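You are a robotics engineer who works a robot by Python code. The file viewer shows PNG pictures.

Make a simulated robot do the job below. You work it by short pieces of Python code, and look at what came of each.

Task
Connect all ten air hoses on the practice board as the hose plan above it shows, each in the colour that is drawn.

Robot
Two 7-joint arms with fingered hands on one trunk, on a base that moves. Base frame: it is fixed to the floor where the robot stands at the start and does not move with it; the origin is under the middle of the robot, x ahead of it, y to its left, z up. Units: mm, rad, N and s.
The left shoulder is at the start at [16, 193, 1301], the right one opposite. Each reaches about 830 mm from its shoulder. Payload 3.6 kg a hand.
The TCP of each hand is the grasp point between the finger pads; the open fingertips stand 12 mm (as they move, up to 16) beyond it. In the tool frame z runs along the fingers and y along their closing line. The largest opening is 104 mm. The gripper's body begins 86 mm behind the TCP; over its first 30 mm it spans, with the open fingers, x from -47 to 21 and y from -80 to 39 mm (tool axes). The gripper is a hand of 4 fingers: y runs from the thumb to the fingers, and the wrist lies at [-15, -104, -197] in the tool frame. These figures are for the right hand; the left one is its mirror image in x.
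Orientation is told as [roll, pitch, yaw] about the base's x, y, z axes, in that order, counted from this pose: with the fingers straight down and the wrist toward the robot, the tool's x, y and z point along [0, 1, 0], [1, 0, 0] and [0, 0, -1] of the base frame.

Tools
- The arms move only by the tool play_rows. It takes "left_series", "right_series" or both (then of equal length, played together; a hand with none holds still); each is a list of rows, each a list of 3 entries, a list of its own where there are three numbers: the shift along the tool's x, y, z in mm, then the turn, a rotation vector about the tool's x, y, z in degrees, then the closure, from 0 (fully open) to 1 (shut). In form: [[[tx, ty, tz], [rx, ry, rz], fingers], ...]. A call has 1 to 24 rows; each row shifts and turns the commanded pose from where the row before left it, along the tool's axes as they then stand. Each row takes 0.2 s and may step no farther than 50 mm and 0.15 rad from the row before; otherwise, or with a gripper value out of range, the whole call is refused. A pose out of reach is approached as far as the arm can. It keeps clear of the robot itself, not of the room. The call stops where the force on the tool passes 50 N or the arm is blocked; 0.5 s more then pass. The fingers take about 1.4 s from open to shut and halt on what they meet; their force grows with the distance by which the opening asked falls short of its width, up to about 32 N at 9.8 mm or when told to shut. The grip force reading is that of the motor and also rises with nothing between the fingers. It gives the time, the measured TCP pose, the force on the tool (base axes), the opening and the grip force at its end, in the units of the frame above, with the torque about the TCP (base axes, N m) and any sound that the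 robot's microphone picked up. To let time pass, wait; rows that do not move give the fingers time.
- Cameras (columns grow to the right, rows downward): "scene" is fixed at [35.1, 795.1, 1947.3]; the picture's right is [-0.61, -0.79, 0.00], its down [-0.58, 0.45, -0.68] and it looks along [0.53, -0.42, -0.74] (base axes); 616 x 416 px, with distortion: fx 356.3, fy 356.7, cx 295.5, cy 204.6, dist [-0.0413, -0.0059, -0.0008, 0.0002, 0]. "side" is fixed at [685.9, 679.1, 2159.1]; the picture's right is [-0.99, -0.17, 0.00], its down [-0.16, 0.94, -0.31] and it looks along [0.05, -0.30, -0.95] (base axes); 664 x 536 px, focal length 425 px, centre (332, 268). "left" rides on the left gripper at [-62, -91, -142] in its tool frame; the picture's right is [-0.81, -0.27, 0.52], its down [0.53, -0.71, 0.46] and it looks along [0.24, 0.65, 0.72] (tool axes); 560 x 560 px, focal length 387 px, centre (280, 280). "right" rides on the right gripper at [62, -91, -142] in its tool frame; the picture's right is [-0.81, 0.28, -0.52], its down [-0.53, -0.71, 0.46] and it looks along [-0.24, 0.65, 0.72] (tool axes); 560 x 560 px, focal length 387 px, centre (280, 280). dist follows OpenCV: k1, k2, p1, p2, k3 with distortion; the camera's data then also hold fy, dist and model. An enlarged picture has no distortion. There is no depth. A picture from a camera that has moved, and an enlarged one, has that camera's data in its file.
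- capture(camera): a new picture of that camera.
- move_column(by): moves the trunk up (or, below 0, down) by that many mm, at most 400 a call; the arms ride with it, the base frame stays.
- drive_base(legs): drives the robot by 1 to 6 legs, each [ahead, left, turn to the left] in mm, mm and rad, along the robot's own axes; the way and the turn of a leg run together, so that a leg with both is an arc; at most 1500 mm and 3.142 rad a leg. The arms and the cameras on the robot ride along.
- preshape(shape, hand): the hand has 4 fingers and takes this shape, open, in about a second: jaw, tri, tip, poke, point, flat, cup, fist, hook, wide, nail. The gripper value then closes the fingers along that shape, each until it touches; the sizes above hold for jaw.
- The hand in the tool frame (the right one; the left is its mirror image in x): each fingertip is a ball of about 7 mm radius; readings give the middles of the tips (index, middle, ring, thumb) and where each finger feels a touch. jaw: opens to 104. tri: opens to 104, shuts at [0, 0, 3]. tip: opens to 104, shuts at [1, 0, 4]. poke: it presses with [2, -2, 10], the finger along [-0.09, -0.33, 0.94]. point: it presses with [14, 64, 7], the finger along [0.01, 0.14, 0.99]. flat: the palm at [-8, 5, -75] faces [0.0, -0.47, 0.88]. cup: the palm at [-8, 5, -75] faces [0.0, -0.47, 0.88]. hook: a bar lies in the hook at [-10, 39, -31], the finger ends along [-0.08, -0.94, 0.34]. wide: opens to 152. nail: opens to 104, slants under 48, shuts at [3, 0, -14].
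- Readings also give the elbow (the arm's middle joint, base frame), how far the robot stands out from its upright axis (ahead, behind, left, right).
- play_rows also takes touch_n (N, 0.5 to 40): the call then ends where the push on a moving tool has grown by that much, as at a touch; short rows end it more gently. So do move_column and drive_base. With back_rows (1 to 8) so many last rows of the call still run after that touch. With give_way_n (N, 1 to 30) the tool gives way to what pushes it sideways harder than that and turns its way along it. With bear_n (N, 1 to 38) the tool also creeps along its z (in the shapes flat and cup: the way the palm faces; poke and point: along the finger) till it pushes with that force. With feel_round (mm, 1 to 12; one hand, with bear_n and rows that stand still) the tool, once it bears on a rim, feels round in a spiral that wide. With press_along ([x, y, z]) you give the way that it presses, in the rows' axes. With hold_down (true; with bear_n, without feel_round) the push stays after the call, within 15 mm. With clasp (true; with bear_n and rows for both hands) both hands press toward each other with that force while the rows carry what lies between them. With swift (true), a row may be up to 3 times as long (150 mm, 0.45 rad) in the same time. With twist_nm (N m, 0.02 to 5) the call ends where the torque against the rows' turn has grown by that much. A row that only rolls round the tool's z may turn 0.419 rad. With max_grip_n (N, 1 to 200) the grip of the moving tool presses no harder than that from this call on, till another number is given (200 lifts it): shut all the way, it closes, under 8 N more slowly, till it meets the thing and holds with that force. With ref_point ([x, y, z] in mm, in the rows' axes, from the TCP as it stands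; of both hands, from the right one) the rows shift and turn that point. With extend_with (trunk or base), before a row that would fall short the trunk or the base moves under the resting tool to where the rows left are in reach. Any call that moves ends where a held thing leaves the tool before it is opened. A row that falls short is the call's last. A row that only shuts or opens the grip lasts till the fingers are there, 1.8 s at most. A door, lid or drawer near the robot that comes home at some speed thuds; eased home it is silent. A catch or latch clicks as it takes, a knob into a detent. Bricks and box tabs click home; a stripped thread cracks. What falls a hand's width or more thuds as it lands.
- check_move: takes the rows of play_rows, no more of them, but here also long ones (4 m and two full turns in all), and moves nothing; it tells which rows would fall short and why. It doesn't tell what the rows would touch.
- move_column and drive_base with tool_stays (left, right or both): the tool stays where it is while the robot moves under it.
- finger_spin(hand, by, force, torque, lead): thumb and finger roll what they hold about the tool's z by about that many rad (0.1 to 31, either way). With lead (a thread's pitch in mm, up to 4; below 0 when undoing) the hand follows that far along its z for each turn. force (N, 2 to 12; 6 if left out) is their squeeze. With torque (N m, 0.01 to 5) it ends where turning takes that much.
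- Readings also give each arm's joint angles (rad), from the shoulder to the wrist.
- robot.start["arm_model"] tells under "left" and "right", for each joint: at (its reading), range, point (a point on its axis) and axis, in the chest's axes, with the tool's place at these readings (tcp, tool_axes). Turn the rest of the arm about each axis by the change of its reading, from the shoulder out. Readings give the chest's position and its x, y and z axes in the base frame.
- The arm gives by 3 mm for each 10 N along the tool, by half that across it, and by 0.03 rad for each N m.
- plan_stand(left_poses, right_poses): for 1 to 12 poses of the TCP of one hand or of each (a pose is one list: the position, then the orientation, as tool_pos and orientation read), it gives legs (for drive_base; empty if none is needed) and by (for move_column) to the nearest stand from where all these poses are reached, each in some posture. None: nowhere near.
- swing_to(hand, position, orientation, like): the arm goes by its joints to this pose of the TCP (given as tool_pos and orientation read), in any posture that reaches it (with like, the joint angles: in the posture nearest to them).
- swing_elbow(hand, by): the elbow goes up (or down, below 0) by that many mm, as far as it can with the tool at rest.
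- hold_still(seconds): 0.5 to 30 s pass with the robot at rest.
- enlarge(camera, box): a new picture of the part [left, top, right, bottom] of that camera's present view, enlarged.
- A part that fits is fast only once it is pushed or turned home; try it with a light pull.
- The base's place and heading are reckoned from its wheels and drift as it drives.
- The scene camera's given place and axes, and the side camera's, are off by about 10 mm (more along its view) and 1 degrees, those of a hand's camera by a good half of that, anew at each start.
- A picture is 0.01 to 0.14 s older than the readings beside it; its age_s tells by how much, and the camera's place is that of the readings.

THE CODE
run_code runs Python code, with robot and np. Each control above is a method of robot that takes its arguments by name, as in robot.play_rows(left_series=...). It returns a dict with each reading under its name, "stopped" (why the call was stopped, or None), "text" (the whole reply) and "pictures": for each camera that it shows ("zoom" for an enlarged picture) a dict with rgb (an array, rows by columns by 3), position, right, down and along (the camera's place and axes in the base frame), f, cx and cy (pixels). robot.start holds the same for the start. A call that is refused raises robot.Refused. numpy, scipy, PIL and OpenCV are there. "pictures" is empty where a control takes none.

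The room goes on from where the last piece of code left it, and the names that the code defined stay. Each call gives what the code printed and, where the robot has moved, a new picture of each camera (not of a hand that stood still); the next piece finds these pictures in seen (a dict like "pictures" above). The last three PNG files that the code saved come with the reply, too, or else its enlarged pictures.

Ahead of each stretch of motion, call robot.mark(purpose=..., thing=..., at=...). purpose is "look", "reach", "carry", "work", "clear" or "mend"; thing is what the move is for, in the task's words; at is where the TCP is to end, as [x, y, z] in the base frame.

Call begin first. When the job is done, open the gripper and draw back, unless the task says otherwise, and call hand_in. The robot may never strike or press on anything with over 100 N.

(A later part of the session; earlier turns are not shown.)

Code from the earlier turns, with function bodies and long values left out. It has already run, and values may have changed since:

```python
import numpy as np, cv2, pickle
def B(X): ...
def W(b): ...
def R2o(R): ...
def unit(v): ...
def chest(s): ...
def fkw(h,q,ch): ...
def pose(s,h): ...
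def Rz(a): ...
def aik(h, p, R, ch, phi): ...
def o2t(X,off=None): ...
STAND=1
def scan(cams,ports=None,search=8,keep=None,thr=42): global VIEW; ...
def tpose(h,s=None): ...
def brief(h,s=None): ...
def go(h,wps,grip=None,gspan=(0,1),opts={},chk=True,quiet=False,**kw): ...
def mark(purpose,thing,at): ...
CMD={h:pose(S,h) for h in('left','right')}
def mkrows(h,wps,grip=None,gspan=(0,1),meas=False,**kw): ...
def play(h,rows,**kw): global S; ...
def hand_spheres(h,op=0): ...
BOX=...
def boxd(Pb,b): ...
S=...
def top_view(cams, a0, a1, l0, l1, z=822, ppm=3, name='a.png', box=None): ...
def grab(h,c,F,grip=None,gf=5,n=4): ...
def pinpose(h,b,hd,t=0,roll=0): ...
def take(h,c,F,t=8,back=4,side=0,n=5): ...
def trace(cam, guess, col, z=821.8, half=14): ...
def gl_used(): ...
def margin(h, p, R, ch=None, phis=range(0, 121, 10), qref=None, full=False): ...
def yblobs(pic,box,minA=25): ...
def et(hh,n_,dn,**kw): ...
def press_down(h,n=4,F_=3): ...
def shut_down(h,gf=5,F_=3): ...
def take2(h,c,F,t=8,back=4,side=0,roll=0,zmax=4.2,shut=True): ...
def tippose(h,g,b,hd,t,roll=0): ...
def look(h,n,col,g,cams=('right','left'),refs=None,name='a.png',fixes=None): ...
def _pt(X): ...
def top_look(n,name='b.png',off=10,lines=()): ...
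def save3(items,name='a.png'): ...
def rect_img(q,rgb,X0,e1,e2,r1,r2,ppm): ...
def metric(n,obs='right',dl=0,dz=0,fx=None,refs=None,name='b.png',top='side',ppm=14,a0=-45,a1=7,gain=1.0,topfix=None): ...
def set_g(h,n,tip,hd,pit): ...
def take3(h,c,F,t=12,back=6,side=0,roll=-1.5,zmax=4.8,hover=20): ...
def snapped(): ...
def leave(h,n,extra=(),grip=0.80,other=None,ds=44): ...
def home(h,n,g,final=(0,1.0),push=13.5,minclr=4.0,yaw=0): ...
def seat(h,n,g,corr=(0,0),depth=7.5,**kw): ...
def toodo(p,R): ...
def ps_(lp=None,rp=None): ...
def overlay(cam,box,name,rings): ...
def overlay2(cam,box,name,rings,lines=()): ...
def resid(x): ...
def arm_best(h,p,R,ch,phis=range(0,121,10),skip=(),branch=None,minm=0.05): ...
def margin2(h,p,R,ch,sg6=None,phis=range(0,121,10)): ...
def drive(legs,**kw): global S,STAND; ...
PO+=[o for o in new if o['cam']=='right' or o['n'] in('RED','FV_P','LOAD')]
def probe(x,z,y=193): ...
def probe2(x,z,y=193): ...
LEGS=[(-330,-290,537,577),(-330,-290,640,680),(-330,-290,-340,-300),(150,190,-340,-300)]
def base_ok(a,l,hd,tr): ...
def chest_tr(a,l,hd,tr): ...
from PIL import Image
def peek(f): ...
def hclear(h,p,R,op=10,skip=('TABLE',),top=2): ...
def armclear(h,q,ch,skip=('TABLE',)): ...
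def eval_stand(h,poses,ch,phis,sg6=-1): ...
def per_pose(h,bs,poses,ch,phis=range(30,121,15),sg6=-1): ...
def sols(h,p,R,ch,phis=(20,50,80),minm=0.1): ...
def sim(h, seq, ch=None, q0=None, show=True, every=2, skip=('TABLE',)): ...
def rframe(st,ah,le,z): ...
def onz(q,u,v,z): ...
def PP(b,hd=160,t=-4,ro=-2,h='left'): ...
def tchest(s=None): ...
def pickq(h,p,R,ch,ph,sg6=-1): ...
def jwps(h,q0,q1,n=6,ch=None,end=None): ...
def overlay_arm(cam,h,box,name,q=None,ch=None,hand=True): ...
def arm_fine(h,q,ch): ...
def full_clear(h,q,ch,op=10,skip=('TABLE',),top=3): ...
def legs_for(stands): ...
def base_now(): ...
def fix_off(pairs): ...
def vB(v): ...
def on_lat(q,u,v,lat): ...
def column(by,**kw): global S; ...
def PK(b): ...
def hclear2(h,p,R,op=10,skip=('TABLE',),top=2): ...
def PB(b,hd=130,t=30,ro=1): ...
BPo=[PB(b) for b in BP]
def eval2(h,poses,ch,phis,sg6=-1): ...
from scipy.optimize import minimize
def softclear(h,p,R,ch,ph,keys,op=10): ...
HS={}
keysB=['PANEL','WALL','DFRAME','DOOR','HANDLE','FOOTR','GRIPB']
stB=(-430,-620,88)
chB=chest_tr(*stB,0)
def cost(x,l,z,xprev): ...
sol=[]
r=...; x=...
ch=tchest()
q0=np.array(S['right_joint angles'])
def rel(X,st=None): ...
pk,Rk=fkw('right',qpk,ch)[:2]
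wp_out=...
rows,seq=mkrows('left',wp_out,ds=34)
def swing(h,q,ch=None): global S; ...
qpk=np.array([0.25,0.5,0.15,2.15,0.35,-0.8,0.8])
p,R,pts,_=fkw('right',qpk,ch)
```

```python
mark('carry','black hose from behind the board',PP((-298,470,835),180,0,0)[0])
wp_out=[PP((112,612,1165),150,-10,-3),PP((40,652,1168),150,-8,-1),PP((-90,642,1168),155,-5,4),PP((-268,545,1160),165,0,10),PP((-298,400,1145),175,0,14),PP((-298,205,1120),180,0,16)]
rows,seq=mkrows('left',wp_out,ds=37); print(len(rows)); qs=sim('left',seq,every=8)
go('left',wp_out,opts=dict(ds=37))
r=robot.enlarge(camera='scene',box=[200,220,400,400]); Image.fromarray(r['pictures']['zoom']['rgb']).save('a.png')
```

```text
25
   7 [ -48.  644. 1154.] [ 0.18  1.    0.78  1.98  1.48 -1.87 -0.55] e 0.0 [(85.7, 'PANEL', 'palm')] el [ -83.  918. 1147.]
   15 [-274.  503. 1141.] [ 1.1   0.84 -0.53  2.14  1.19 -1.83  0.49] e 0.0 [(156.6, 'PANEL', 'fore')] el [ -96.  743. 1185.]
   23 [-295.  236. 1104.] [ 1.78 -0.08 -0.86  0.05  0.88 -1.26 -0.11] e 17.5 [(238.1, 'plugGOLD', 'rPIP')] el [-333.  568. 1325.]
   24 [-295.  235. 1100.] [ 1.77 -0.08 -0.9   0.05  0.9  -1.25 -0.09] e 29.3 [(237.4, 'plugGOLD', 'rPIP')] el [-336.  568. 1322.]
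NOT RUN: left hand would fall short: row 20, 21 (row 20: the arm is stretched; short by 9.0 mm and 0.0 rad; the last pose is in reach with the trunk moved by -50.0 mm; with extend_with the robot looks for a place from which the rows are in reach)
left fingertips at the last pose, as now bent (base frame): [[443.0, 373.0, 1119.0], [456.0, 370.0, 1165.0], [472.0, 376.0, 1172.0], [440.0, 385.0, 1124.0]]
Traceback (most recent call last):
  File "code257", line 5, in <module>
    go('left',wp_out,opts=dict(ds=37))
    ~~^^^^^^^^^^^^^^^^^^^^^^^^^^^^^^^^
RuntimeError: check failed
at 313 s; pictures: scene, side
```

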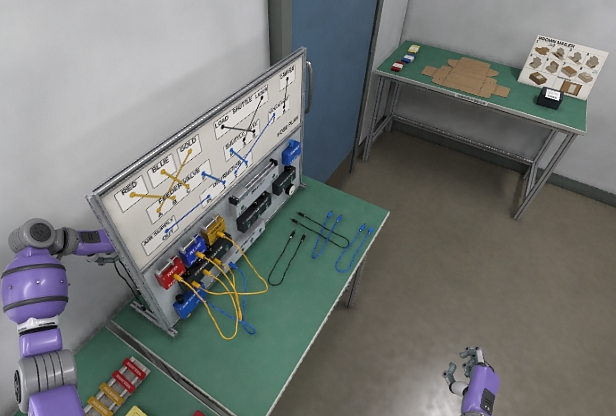

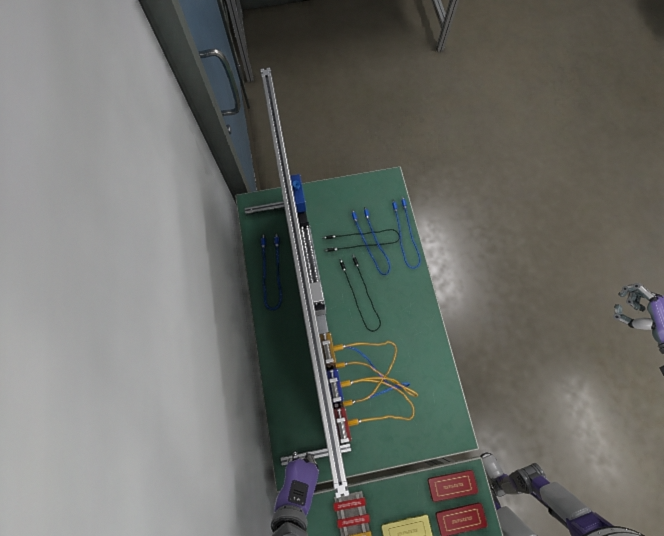

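```python
wp_out=[PP((112,612,1165),150,-10,-3),PP((40,652,1168),150,-8,-4),PP((-90,642,1168),155,-5,-6),PP((-268,545,1160),165,0,-9),PP((-298,400,1145),175,0,-13),PP((-298,195,1120),180,0,-17)]
rows,seq=mkrows('left',wp_out,ds=39); print(len(rows)); qs=sim('left',seq,every=4)
go('left',wp_out,opts=dict(ds=39))
r=robot.enlarge(camera='scene',box=[200,220,400,400]); Image.fromarray(r['pictures']['zoom']['rgb']).save('a.png')
```

```text
24
   3 [  81.  628. 1153.] [ 0.34  1.16  0.64  1.37  1.52 -1.74 -1.07] e 0.0 [(50.8, 'PANEL', 'iPIP')] el [ -60.  903. 1195.]
   7 [ -65.  640. 1154.] [ 0.16  0.89  0.87  2.04  1.51 -1.83 -0.55] e 0.0 [(97.9, 'PANEL', 'palm')] el [-100.  920. 1120.]
   11 [-201.  577. 1149.] [ 0.29  0.89  0.45  2.39  1.32 -1.64  0.04] e 0.0 [(154.5, 'SIGN2', 'elbow')] el [ -99.  888. 1117.]
   15 [-281.  466. 1138.] [ 0.76  0.77 -0.26  2.3   0.87 -1.57  0.41] e 0.0 [(185.4, 'PANEL', 'fore')] el [-116.  780. 1122.]
   19 [-295.  317. 1121.] [ 1.01  0.48 -0.51  1.79  0.57 -1.39  0.36] e 0.0 [(182.7, 'PANEL', 'fore')] el [-177.  688. 1126.]
   23 [-295.  191. 1106.] [ 1.25  0.24 -0.58  1.13  0.48 -1.06  0.23] e 0.0 [(193.9, 'plugRED', 'fore')] el [-239.  619. 1170.]
left t 317.6 tcp [-298.45  194.39 1105.3 ] F(a,l,z) [-0.59  0.42 -0.1 ] w 0.1 gf 7.8 tips [-3.8, 3.8, -12.8] [-2.8, -8.5, -14.6] q [ 1.27  0.28 -0.67  1.17  0.52 -1.05  0.3 ] el [-227.  620. 1175.] stopped: None
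   | left joints allow a turn about the tool's z of: [0.873, -1.396] | stops so far: 1
   rows 21 err [-4.3  2.3 -0.8] [ 0.09 -0.14 -0.18]
at 318 s; pictures: scene, left, side, a.png
```

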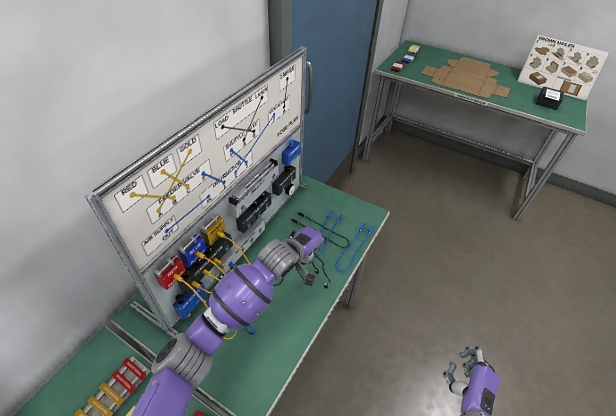

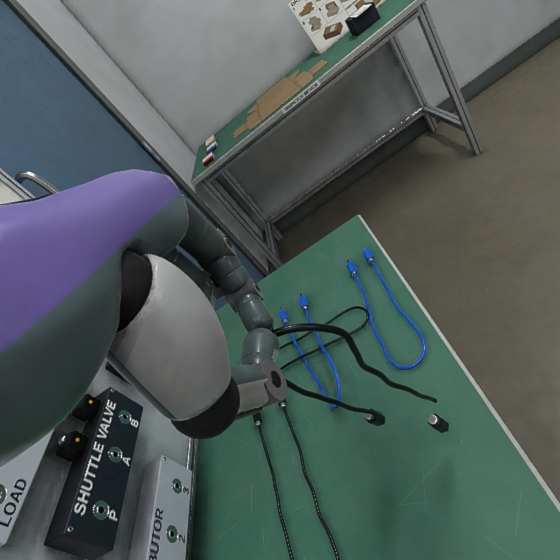

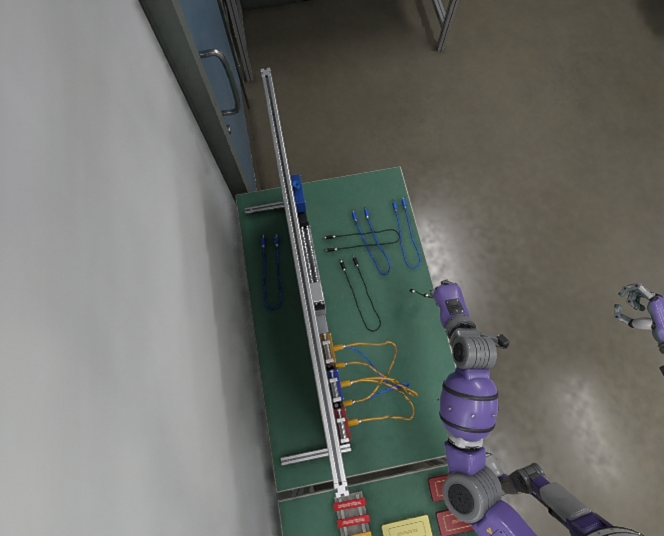

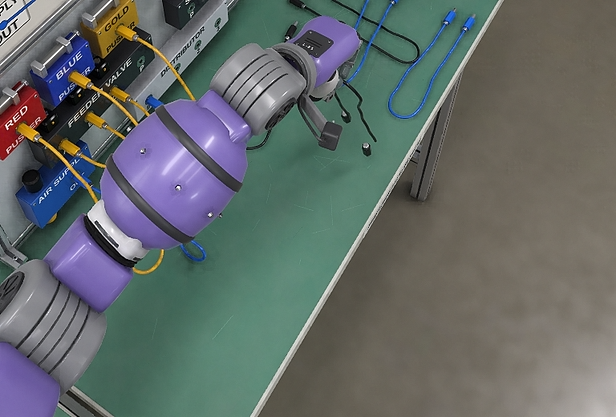

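```python
r=robot.enlarge(camera='left',box=[350,340,490,460]); Image.fromarray(r['pictures']['zoom']['rgb']).resize((900,900)).save('a.png')
r=robot.enlarge(camera='scene',box=[290,240,350,300]); Image.fromarray(r['pictures']['zoom']['rgb']).resize((1232,832)).save('b.png')
r=robot.enlarge(camera='side',box=[395,265,475,330]); Image.fromarray(r['pictures']['zoom']['rgb']).save('c.png')
```

```text
at 322 s; pictures: a.png, b.png, c.png
```

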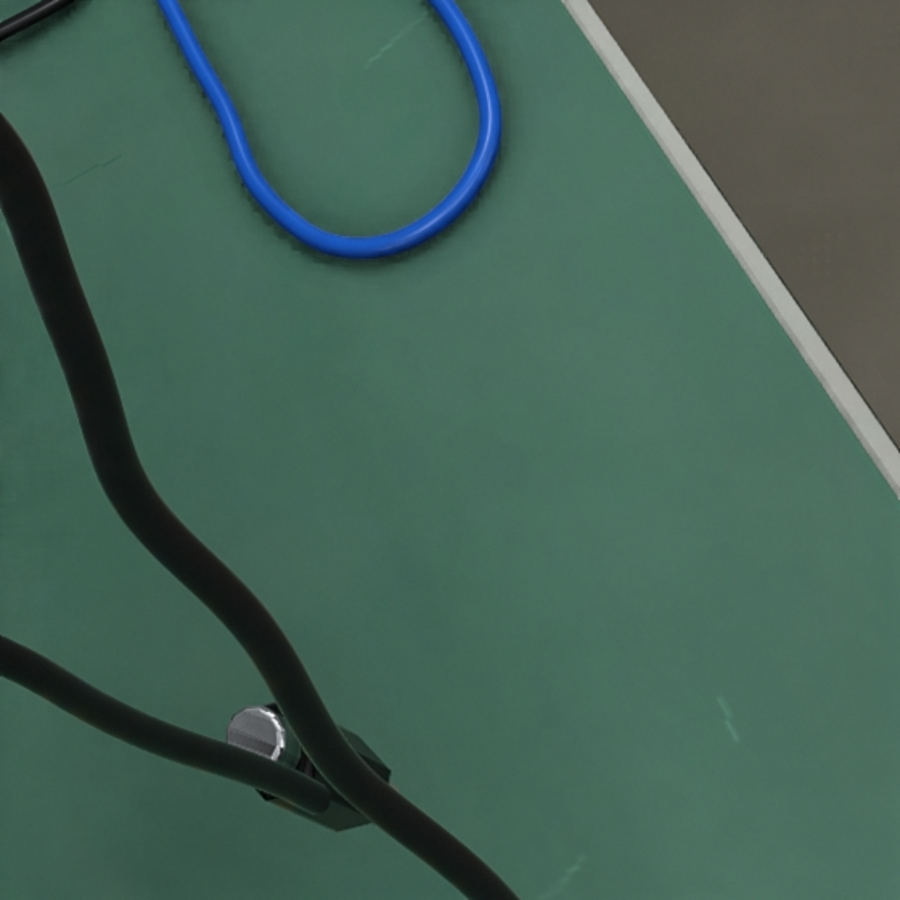

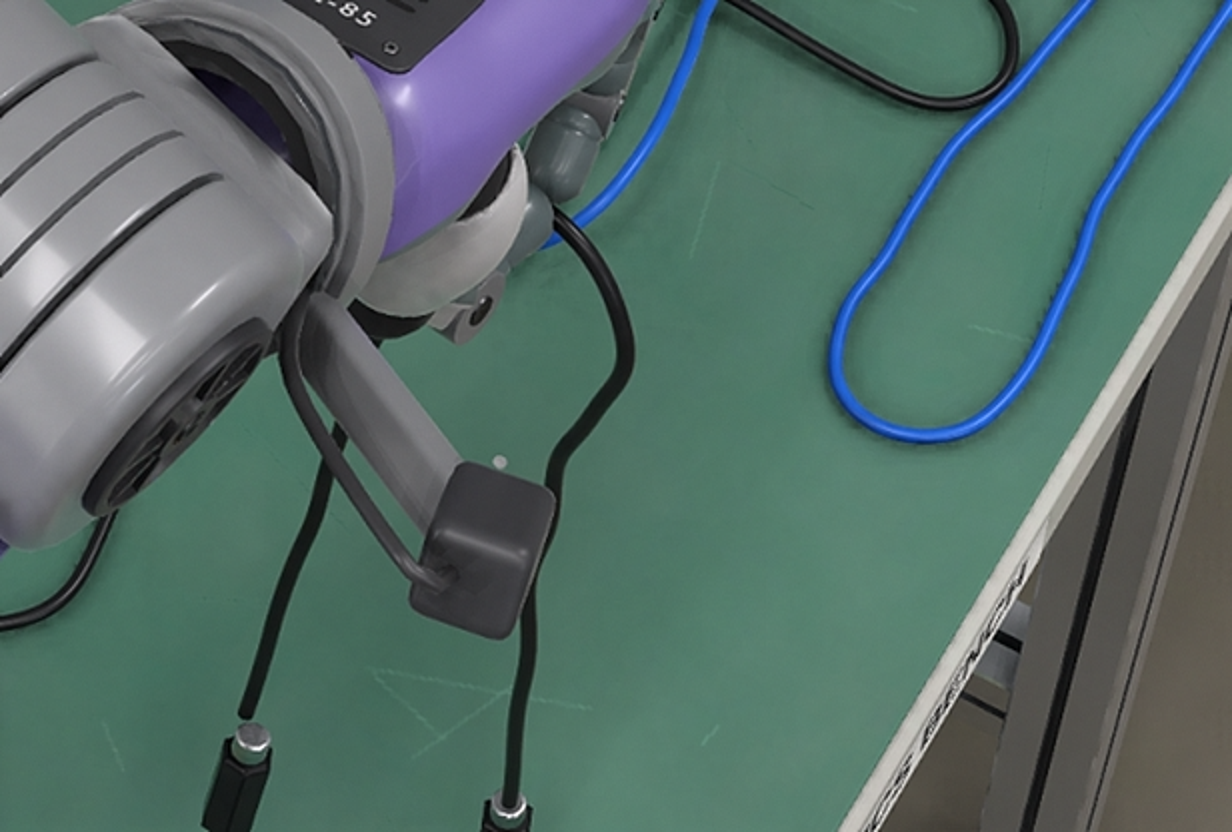

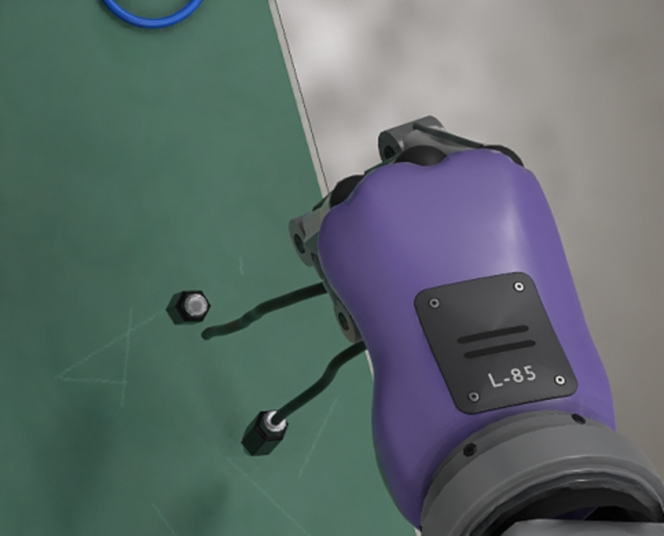

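```python
wp=[PP((-296,205,1070),180,0,-16),PP((-296,300,985),180,0,-12),PP((-296,400,895),180,0,-7),PP((-296,465,833),180,0,-3)]
rows,seq=mkrows('left',wp,ds=26); print(len(rows)); qs=sim('left',seq,every=6)
go('left',wp,opts=dict(ds=26))
top_view(['side'],-400,-100,100,600,ppm=2.5,name='a.png')
```

```text
17
   5 [-293.  268.  997.] [ 0.97  0.42 -0.68  1.45  0.45 -1.03  0.41] e 0.0 [(161.2, 'plugRED', 'fore')] el [-198.  686. 1105.]
   11 [-293.  383.  894.] [ 0.62  0.58 -0.68  1.73  0.35 -1.    0.53] e 0.0 [(137.7, 'BOXES', 'fore')] el [-172.  782. 1061.]
   16 [-293.  464.  819.] [ 0.4   0.65 -0.69  1.78  0.26 -0.91  0.6 ] e 0.1 [(93.1, 'BOXES', 'fore')] el [-166.  843. 1049.]
left t 327.7 tcp [-294.81  461.65  818.  ] F(a,l,z) [ 0.38  0.18 -0.1 ] w 0.1 gf 7.9 tips [-3.8, 3.8, -12.8] [-2.8, -8.5, -14.6] q [ 0.4   0.65 -0.7   1.78  0.25 -0.9   0.61] el [-166.  843. 1051.] stopped: None
   | left joints allow a turn about the tool's z of: [3.491, -3.316] | stops so far: 1
   rows 11 err [-0.6 -3.  -0.5] [-0.3  -0.29 -0.22]
at 328 s; pictures: scene, left, side, a.png
```

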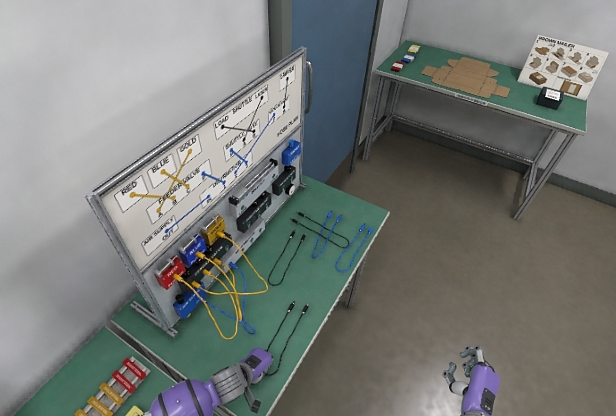

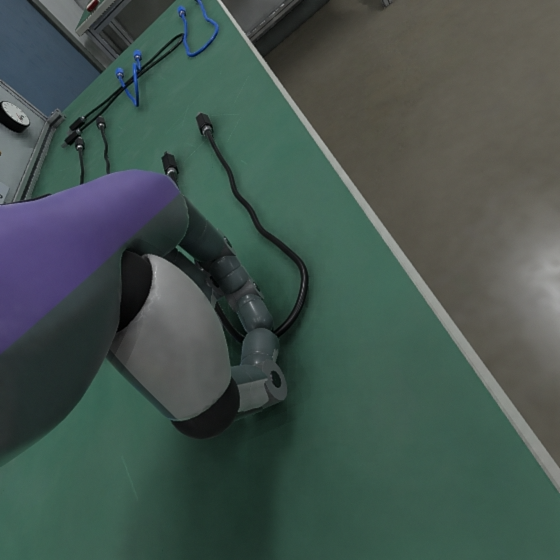

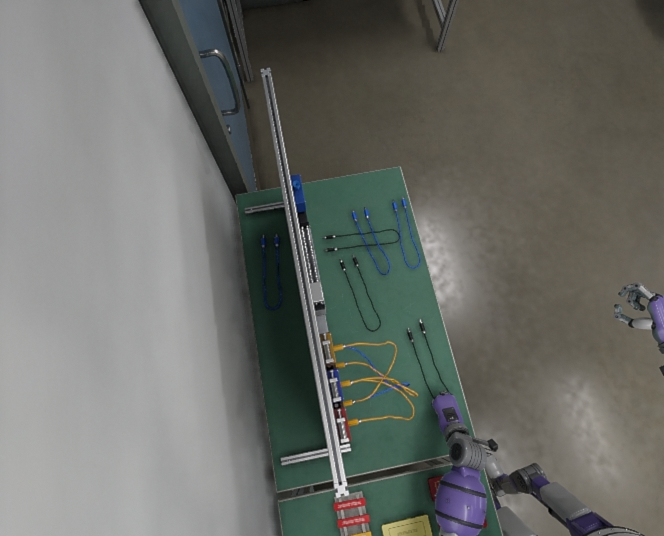

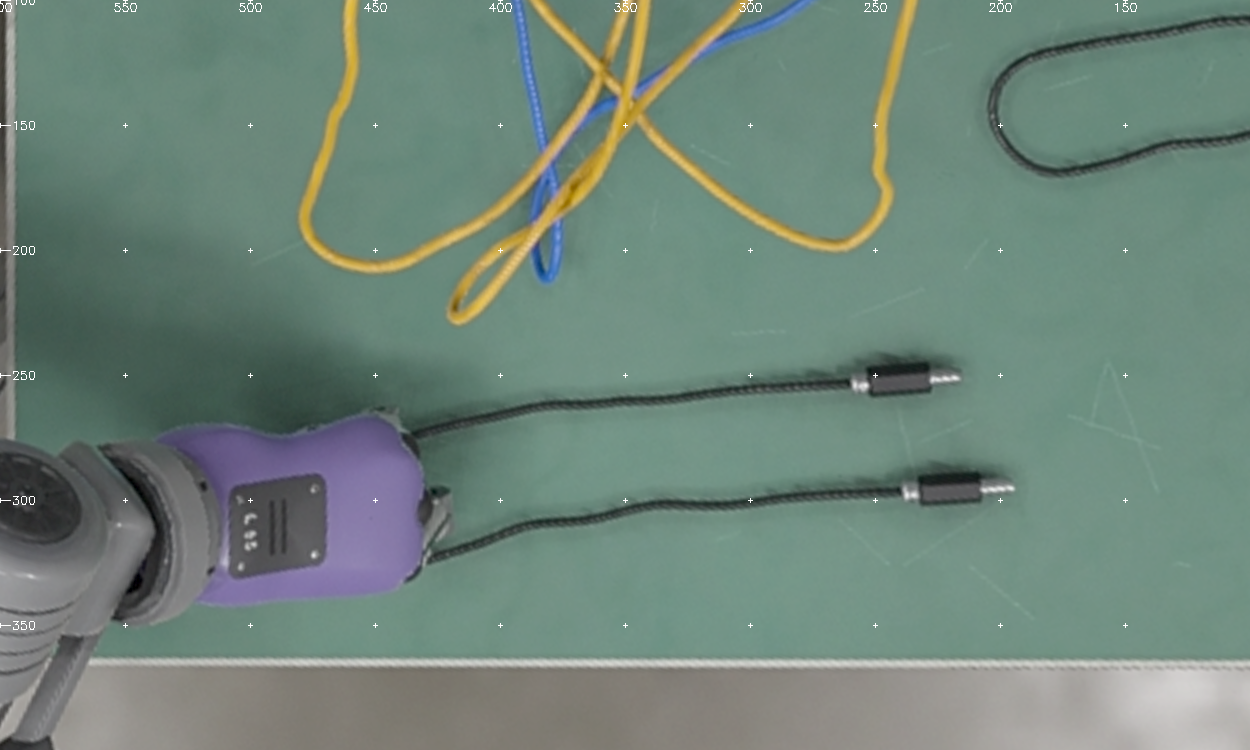

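```python
mark('clear','black hose laid on the table',W(rframe(base_now(),400,180,1090)))
play('left',[[[0,0,0],[0,0,0],0.8]],max_grip_n=14)
bn=base_now(); b1=rframe(bn,400,180,1090)
wp=[PP((-296,465,880),180,0,-3),PP(b1,bn[2]-95+360,0,-22)]
rows,seq=mkrows('left',wp); qs=sim('left',seq,every=3)
go('left',wp); print(rel(o2t(np.array(S['left_elbow']))),S['stands out'])
```

```text
2 [-290.  472.  913.] [ 0.4   0.77 -0.61  2.09  0.28 -1.1   0.68] e 0.0 [(131.4, 'BOXES', 'thIP')] el [-139.  853. 1072.]
   5 [-283.  489. 1026.] [ 0.37  0.88 -0.46  2.42  0.25 -1.27  0.82] e 0.0 [(162.8, 'SIGN2', 'elbow')] el [-115.  867. 1097.]
   7 [-267.  492. 1066.] [ 0.39  0.91 -0.39  2.49  0.27 -1.35  0.86] e 18.1 [(161.0, 'SIGN2', 'elbow')] el [-106.  865. 1108.]
NOT RUN: left hand would fall short: row 8 (row 8: joint 4 at its end (1 is at the shoulder); short by 13.0 mm and 0.017 rad; the last pose is in reach with the trunk moved by -300.0 mm; with extend_with the robot looks for a place from which the rows are in reach)
left fingertips at the last pose, as now bent (base frame): [[365.0, 646.0, 1097.0], [360.0, 680.0, 1120.0], [372.0, 693.0, 1125.0], [351.0, 676.0, 1084.0]]
Traceback (most recent call last):
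  File "code261", line 7, in <module>
    go('left',wp); print(rel(o2t(np.array(S['left_elbow']))),S['stands out'])
    ~~^^^^^^^^^^^
RuntimeError: check failed
at 329 s; pictures: scene, left, side
```

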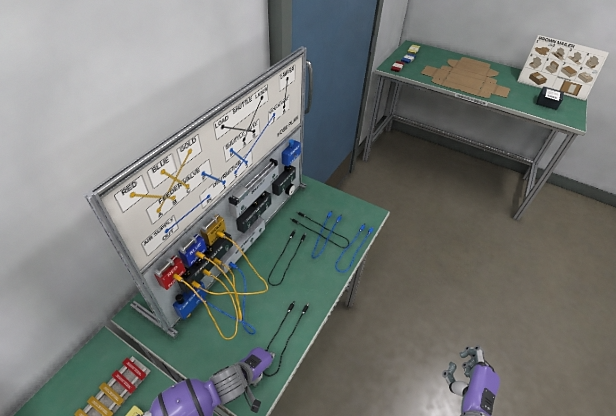

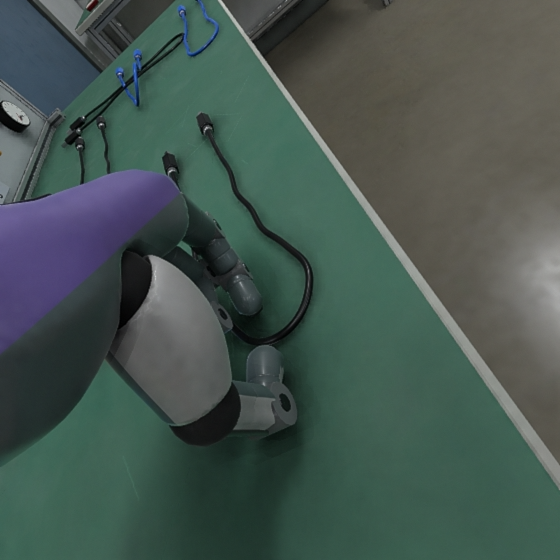

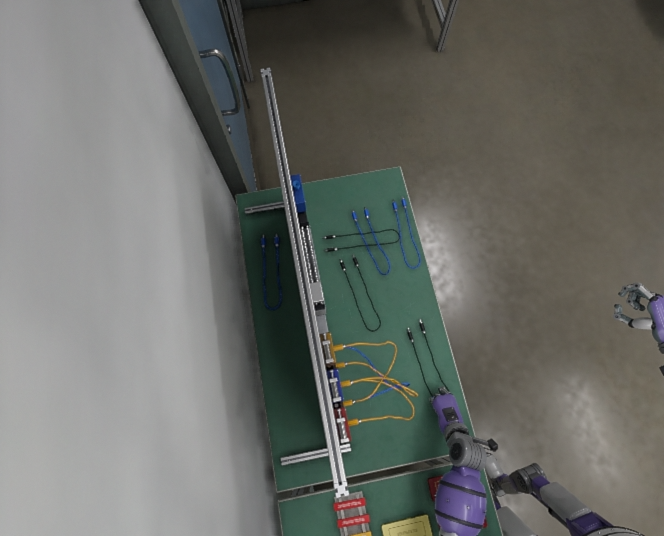

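```python
b1=rframe(bn,480,160,1070)
wp=[PP((-296,462,880),180,0,-3),PP(b1,bn[2]-95+360,0,-20)]
mark('clear','black hose laid on the table',wp[-1][0])
go('left',wp); print(rel(o2t(np.array(S['left_elbow']))),S['stands out'])
# drive check
def sweep(lg,hands=('left','right'),n=12,skip=()):
    a,l,hd=base_now(); hd=np.radians(hd); res=[]
    c0,Rc0=tchest(); a0,l0,h0=a,l,hd
    for f1,s1,t1 in lg:
        mn=999; best=(999,)
        for k in range(n):
            hd+=t1/2/n; a+=(f1*np.cos(hd)-s1*np.sin(hd))/n; l+=(f1*np.sin(hd)+s1*np.cos(hd))/n; hd+=t1/2/n
            mn=min(mn,min(np.hypot(a-np.clip(a,x0,x1),l-np.clip(l,y0,y1)) for x0,x1,y0,y1 in LEGS))
            Rr=Rz(hd-h0); c=W([a,l,0])+Rr@(c0-W([a0,l0,0]))
            for h in hands:
                cl=full_clear(h,np.array(S[h+'_joint angles']),(c,Rr@Rc0),skip=skip,top=1)[0]
                if cl[0]<best[0]: best=cl+(h,k)
        print('  to',round(a),round(l),round(np.degrees(hd)),'leg dist',round(mn),best)
BOX['YLOOP']=(-235,0,230,490,820,1000); BOX['YLOOP2']=(-170,0,230,490,1000,1085)
lg=legs_for([(-660,720,-88),(-680,-200,-90),(-660,-520,-10),(-430,-620,88)]); print(np.round(lg,2)); sweep(lg)
```

```text
left t 330.6 tcp [-284.85  415.25 1056.4 ] F(a,l,z) [-0.01 -0.63 -0.8 ] w 20.6 gf 0.0 tips [-4.0, 17.9, -13.8] [-2.3, -19.1, -15.5] q [ 0.62  0.7  -0.52  2.23  0.26 -1.33  0.72] el [-138.  797. 1085.] stopped: None
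   | left joints allow a turn about the tool's z of: [4.189, -1.745] | stops so far: 1
   rows 7 err [-1.7 -0.5  0. ] [ 0.12 -0.6  -0.17]
[ 143.  385. 1085.] [545.0, 260.0, 458.0, 536.0]
[[ 119.87 -131.72   -0.18]
 [ 919.56  -36.05   -0.03]
 [ 280.2  -206.76    1.4 ]
 [ 131.23 -252.08    1.71]]
  to -660 720 -88 leg dist 276 (70.0, 'YLOOP', 'fore', 'left', 11)
  to -680 -200 -90 leg dist 330 (30.8, 'YLOOP', 'elbow', 'left', 1)
  to -660 -520 -10 leg dist 374 (197.5, 'PANEL', 'rPIP', 'left', 11)
  to -430 -620 88 leg dist 298 (-0.3, 'PANEL', 'iPIP', 'right', 8)
at 331 s; pictures: scene, left, side
```

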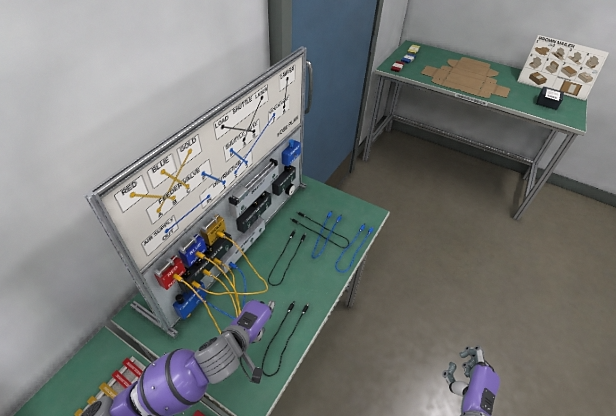

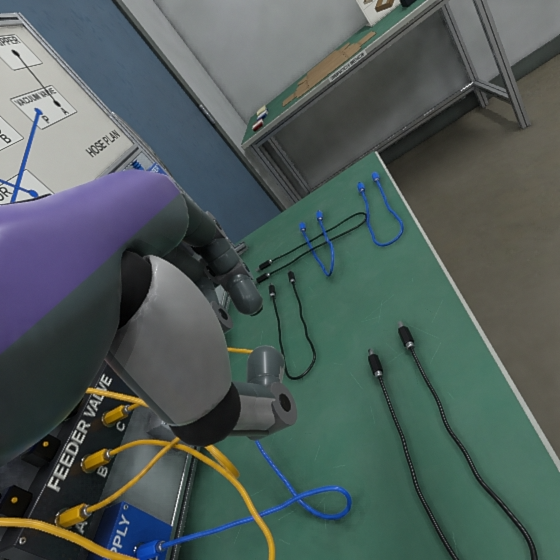

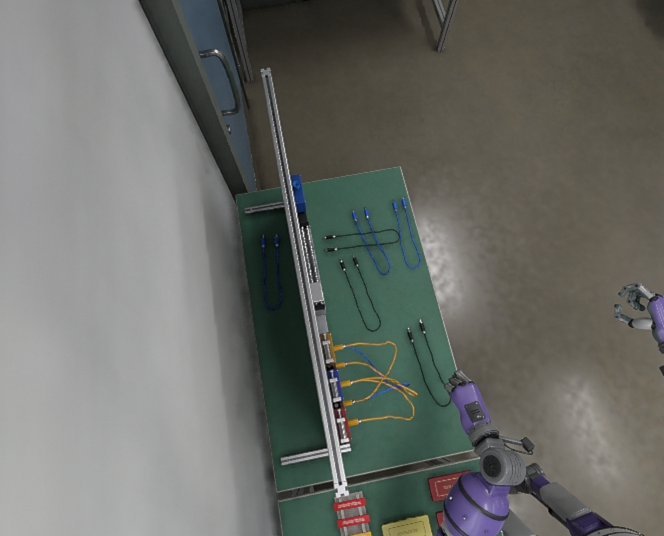

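```python
rr=[]
for tr in (0,-100,-150):
  for hd in (35,45,55,65):
    for a in (-460,-430,-400,-370,-340):
      for l in (-600,-620,-650,-690):
        if not base_ok(a,l,hd,tr): continue
        o=eval2('right',BPo[:2],chest_tr(a,l,hd,tr),(10,25,40))
        if len(o)==3: rr.append((min(v[0][0] for v in o.values()),min(v[1] for v in o.values()),tr,hd,a,l,[v[0] for v in o.values()]))
rr.sort(key=lambda x:-min(x[0],30)-10*x[1])
for tr in (0,-100,-150):
    for r in [r for r in rr if r[2]==tr][:5]: print(r)
```

```text
Traceback (most recent call last):
  File "code263", line 7, in <module>
    if not base_ok(a,l,hd,tr): continue
           ~~~~~~~^^^^^^^^^^^
  File "code214", line 6, in base_ok
    cx={0:-60,-100:-65,-200:-55,-300:-40}[tr]
       ~~~~~~~~~~~~~~~~~~~~~~~~~~~~~~~~~~^^^^
KeyError: -150
at 331 s; pictures: none, as the robot has not moved
```

```python
rr=[]
for tr in (0,-100,-200):
  for hd in (35,45,55,65):
    for a in (-490,-460,-430,-400,-370,-340):
      for l in (-580,-600,-620,-650,-690):
        if not base_ok(a,l,hd,tr): continue
        o=eval2('right',BPo[:2],chest_tr(a,l,hd,tr),(10,25,40))
        if len(o)==3: rr.append((min(v[0][0] for v in o.values()),min(v[1] for v in o.values()),tr,hd,a,l,[v[0] for v in o.values()]))
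rr.sort(key=lambda x:-min(x[0],30)-10*x[1])
for tr in (0,-100,-200):
    for r in [r for r in rr if r[2]==tr][:6]: print(r)
```

```text
(23.7, 0.15, 0, 65, -370, -620, [(32.3, 'DFRAME', 'wrist'), (30.2, 'DFRAME', 'fore'), (23.7, 'DFRAME', 'fore')])
(16.9, 0.43, 0, 65, -340, -620, [(31.2, 'DFRAME', 'fore'), (24.3, 'DFRAME', 'fore'), (16.9, 'DFRAME', 'fore')])
(18.5, 0.03, 0, 65, -340, -650, [(29.0, 'DFRAME', 'fore'), (25.4, 'DFRAME', 'fore'), (18.5, 'DFRAME', 'fore')])
(29.7, 0.25, -100, 45, -430, -600, [(29.7, 'PANEL', 'fore'), (32.3, 'DFRAME', 'wrist'), (30.7, 'DFRAME', 'fore')])
(25.9, 0.62, -100, 55, -430, -600, [(29.1, 'PANEL', 'fore'), (32.3, 'DFRAME', 'wrist'), (25.9, 'DFRAME', 'fore')])
(24.1, 0.73, -100, 65, -430, -600, [(26.8, 'PANEL', 'fore'), (32.3, 'DFRAME', 'wrist'), (24.1, 'DFRAME', 'fore')])
(26.5, 0.49, -100, 55, -430, -620, [(30.7, 'PANEL', 'fore'), (32.3, 'DFRAME', 'wrist'), (26.5, 'DFRAME', 'fore')])
(24.0, 0.73, -100, 65, -430, -620, [(28.7, 'PANEL', 'fore'), (32.2, 'DFRAME', 'fore'), (24.0, 'DFRAME', 'fore')])
(27.5, 0.33, -100, 65, -460, -650, [(27.5, 'PANEL', 'fore'), (32.3, 'DFRAME', 'wrist'), (31.8, 'DFRAME', 'fore')])
(28.0, 0.47, -200, 45, -460, -620, [(28.5, 'PANEL', 'fore'), (32.3, 'DFRAME', 'wrist'), (28.0, 'DFRAME', 'fore')])
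(29.5, 0.22, -200, 55, -460, -690, [(31.9, 'PANEL', 'fore'), (32.3, 'DFRAME', 'wrist'), (29.5, 'DFRAME', 'fore')])
(26.3, 0.52, -200, 45, -460, -600, [(27.1, 'PANEL', 'fore'), (32.3, 'DFRAME', 'wrist'), (26.3, 'DFRAME', 'fore')])
(30.2, 0.13, -200, 45, -460, -650, [(30.2, 'PANEL', 'fore'), (32.3, 'DFRAME', 'wrist'), (32.3, 'DFRAME', 'wrist')])
(28.2, 0.27, -200, 35, -430, -620, [(32.1, 'PANEL', 'fore'), (32.3, 'DFRAME', 'wrist'), (28.2, 'DFRAME', 'fore')])
(25.3, 0.55, -200, 45, -460, -580, [(25.5, 'PANEL', 'fore'), (32.3, 'DFRAME', 'wrist'), (25.3, 'DFRAME', 'fore')])
at 331 s; pictures: none, as the robot has not moved
```

```python
stB=(-430,-612,55)
pre=rframe(stB,-120,0,0)
lg=legs_for([(-680,720,-90),(-710,-220,-90),(-680,-620,-15),(pre[0],pre[1],55)]); print(np.round(lg,2)); sweep(lg)
lg2=legs_for([(-680,720,-90),(-710,-150,-90),(-650,-640,-10),(pre[0],pre[1],55),stB]); sweep(lg2)
```

```text
[[ 120.09 -149.61   -0.21]
 [ 940.    -30.      0.  ]
 [ 360.82 -236.21    1.31]
 [ 148.42 -156.36    1.22]]
  to -680 720 -90 leg dist 277 (75.2, 'YLOOP', 'elbow', 'left', 11)
  to -710 -220 -90 leg dist 353 (44.9, 'YLOOP', 'elbow', 'left', 0)
  to -680 -620 -15 leg dist 401 (201.3, 'TABLE', 'elbow', 'left', 0)
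  to -499 -710 55 leg dist 407 (60.0, 'HANDLE', 'rPIP', 'right', 10)
  to -680 720 -90 leg dist 277 (75.2, 'YLOOP', 'elbow', 'left', 11)
  to -710 -150 -90 leg dist 353 (45.7, 'YLOOP', 'elbow', 'left', 0)
  to -650 -640 -10 leg dist 417 (201.3, 'TABLE', 'elbow', 'left', 0)
  to -499 -711 55 leg dist 407 (57.9, 'HANDLE', 'rPIP', 'right', 10)
  to -430 -612 55 leg dist 290 (43.4, 'DFRAME', 'rPIP', 'right', 11)
at 331 s; pictures: none, as the robot has not moved
```

```python
lg=legs_for([(-680,720,-90),(-715,-220,-90),(-700,-630,-15),(-535,-735,56)]); sweep(lg)
mark('reach','blue hose behind the board',PB((156,-163,828))[0])
drive(lg); print(base_now()); brief('left'); brief('right')
top_view(['side'],-400,260,-460,200,z=820,ppm=1.7,name='a.png')
top_view(['left'],-400,260,-460,200,z=820,ppm=1.7,name='b.png')
```

```text
to -680 720 -90 leg dist 277 (75.2, 'YLOOP', 'elbow', 'left', 11)
  to -715 -220 -90 leg dist 353 (45.2, 'YLOOP', 'elbow', 'left', 0)
  to -700 -630 -15 leg dist 408 (201.3, 'TABLE', 'elbow', 'left', 0)
  to -535 -735 56 leg dist 445 (98.7, 'HANDLE', 'rPIP', 'right', 10)
stopped None [520.7, -579.4, 1.362]
(np.float64(-545.5), np.float64(-720.1), 58.51)
left t 343.4 tcp [-432.08 -224.86 1056.8 ] F(a,l,z) [-0.82  0.08 -0.7 ] w 20.6 gf 0.0 tips [-4.0, 17.9, -13.8] [-2.3, -19.1, -15.5] q [ 0.61  0.7  -0.52  2.23  0.26 -1.32  0.72] el [-799. -403. 1082.] stopped: None
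   | stops so far: 1 | cut short: leg 3
right t 343.4 tcp [ -31.04 -424.49 1127.4 ] F(a,l,z) [-0.45 -0.37  0.6 ] w 19.5 gf 0.1 tips [3.7, 16.9, -13.6] [3.4, -17.5, -14.4] q [ 0.27  1.03 -0.2   2.15 -0.   -0.69  1.63] el [-123. -910. 1136.] stopped: None
   | stops so far: 1 | cut short: leg 3
at 343 s; pictures: scene, right, left, side, a.png, b.png
```

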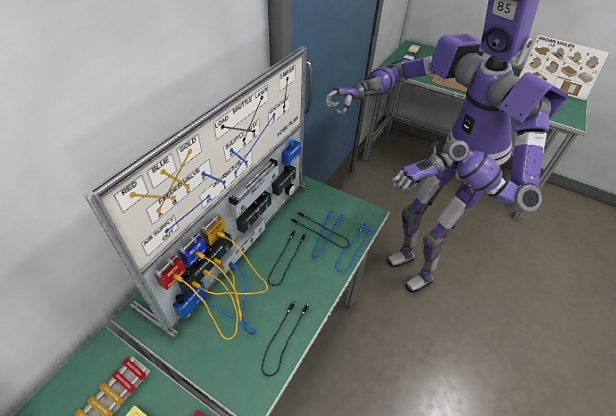

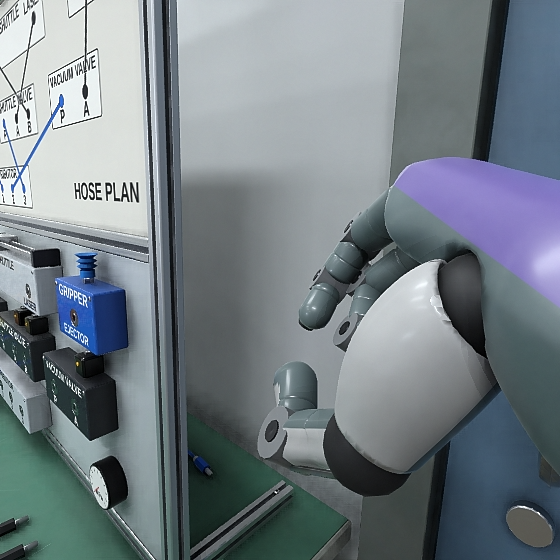

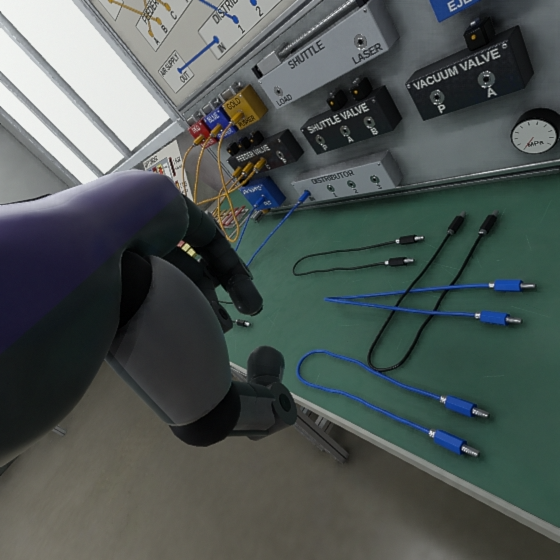

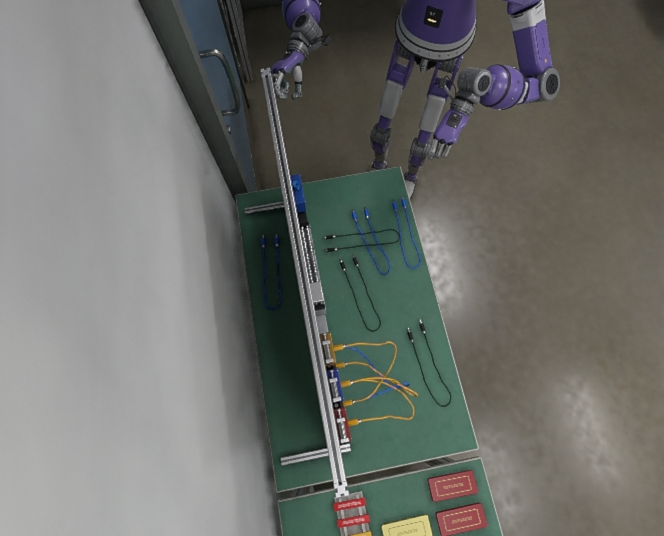

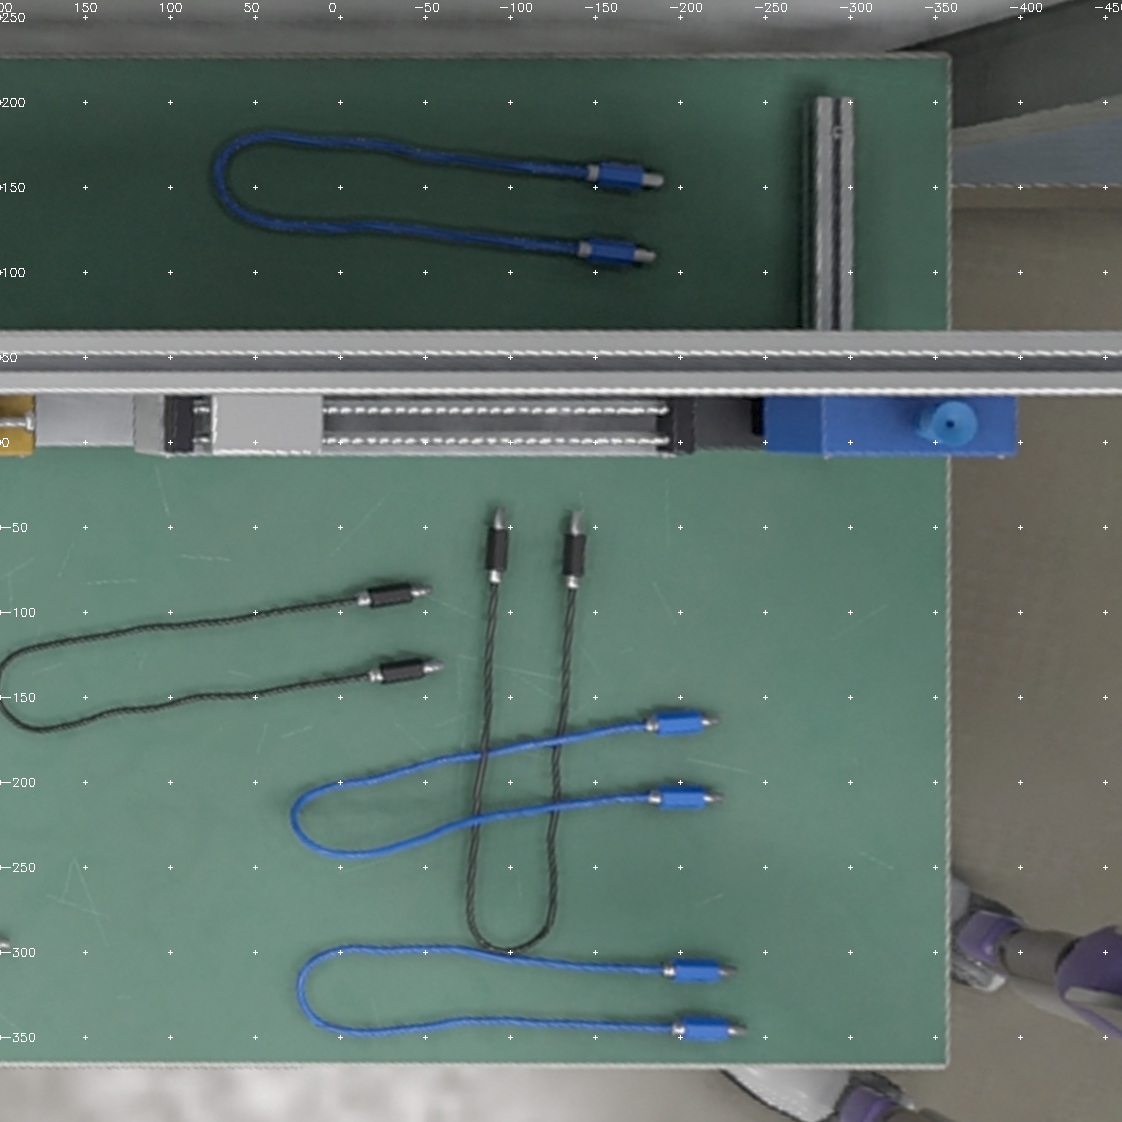

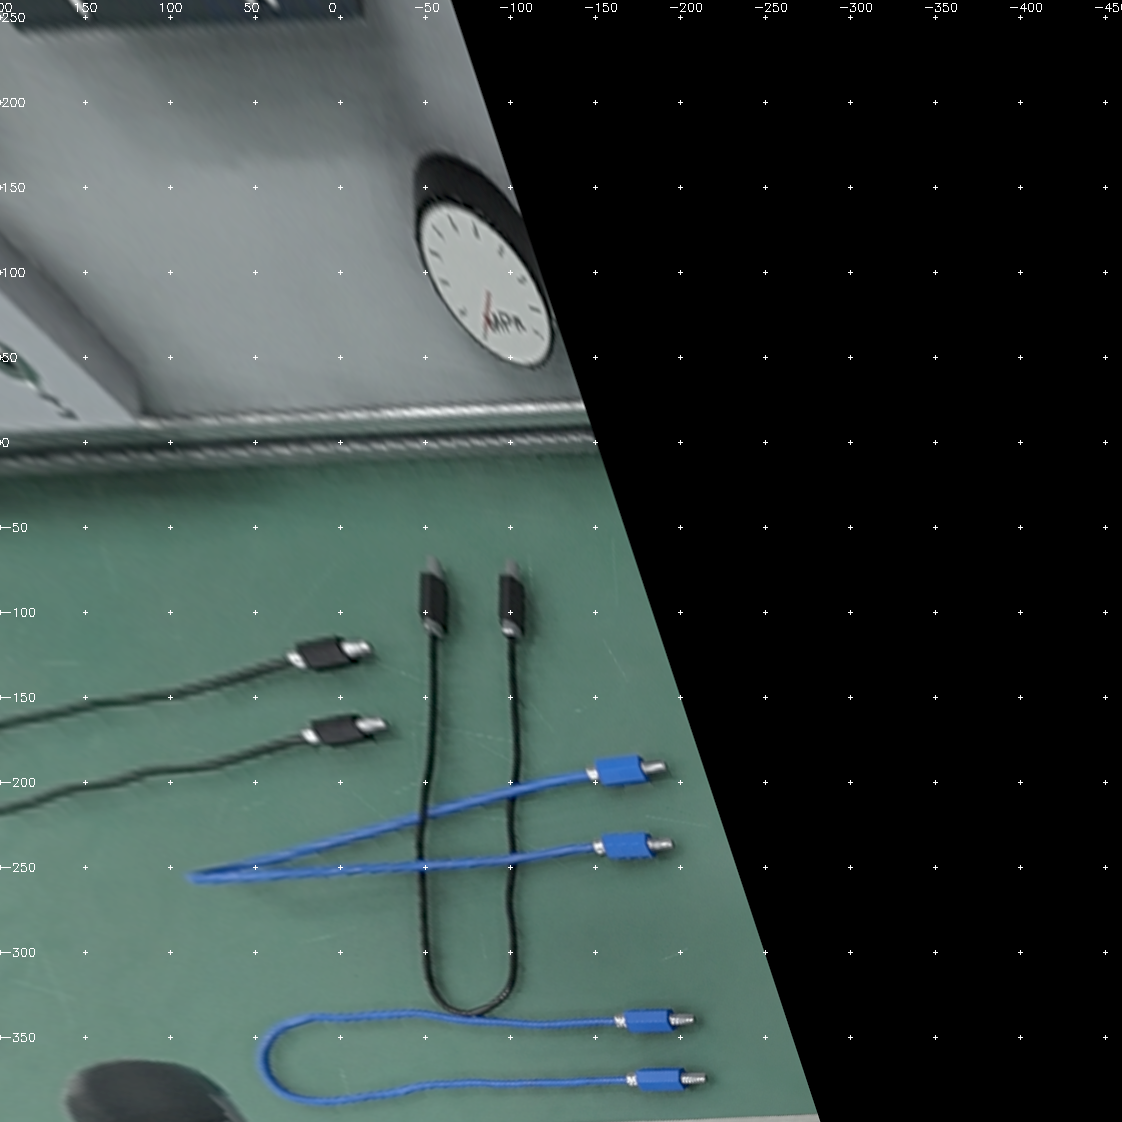

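```python
print([l for l in S['text'].split('\n') if 'short' in l or 'stop' in l])
fix_off([((-337,-78),(-299,-99)),((-363,42),(-322,23)),((-116,-59),(-79,-89)),((-116,-104),(-83,-134)),((-199,-151),(-166,-181)),((-343,-166),(-310,-191))])
print(base_now(),STAND,len(PO),PO[-1])
new=scan(['left','right'],ports=['VV_P','VV_A','LASER','SV_A','SV_B','SV_P','LOAD','D1','D2','D3','GRIP'],search=12)
print(len(new))
```

```text
['stops so far: 1', 'cut short: leg 3']
OFF [55.6227, -1.958, -0.032] res [-1.2, -1.8, 0.8, -2.2, 0.1, -1.0, 2.2, -0.2, -0.6, 2.3, -1.3, 2.8]
(np.float64(-534.4), np.float64(-733.7), 56.25) 4 122 {'cam': 'left', 'n': 'LOAD', 'p': {'position': array([ 335. , 1020.1, 1167.7]), 'right': array([ 0.94,  0.33, -0.04]), 'down': array([ 0.06, -0.04,  1.  ]), 'along': array([ 0.32, -0.94, -0.06]), 'f': 2330.5, 'cx': -379.4, 'cy': 439.6, 'age_s': 0.099}, 'uv': array([281.65, 282.99]), 'sc': np.float32(76.75384), 'sd': np.float64(0.17170191189268152), 'stand': 2, 'X': array([ 753.31,  419.23, 1077.96]), 'view': 18}
18
at 343 s; pictures: 1332_zoom.png, 1333_zoom.png, 1334_zoom.png
```

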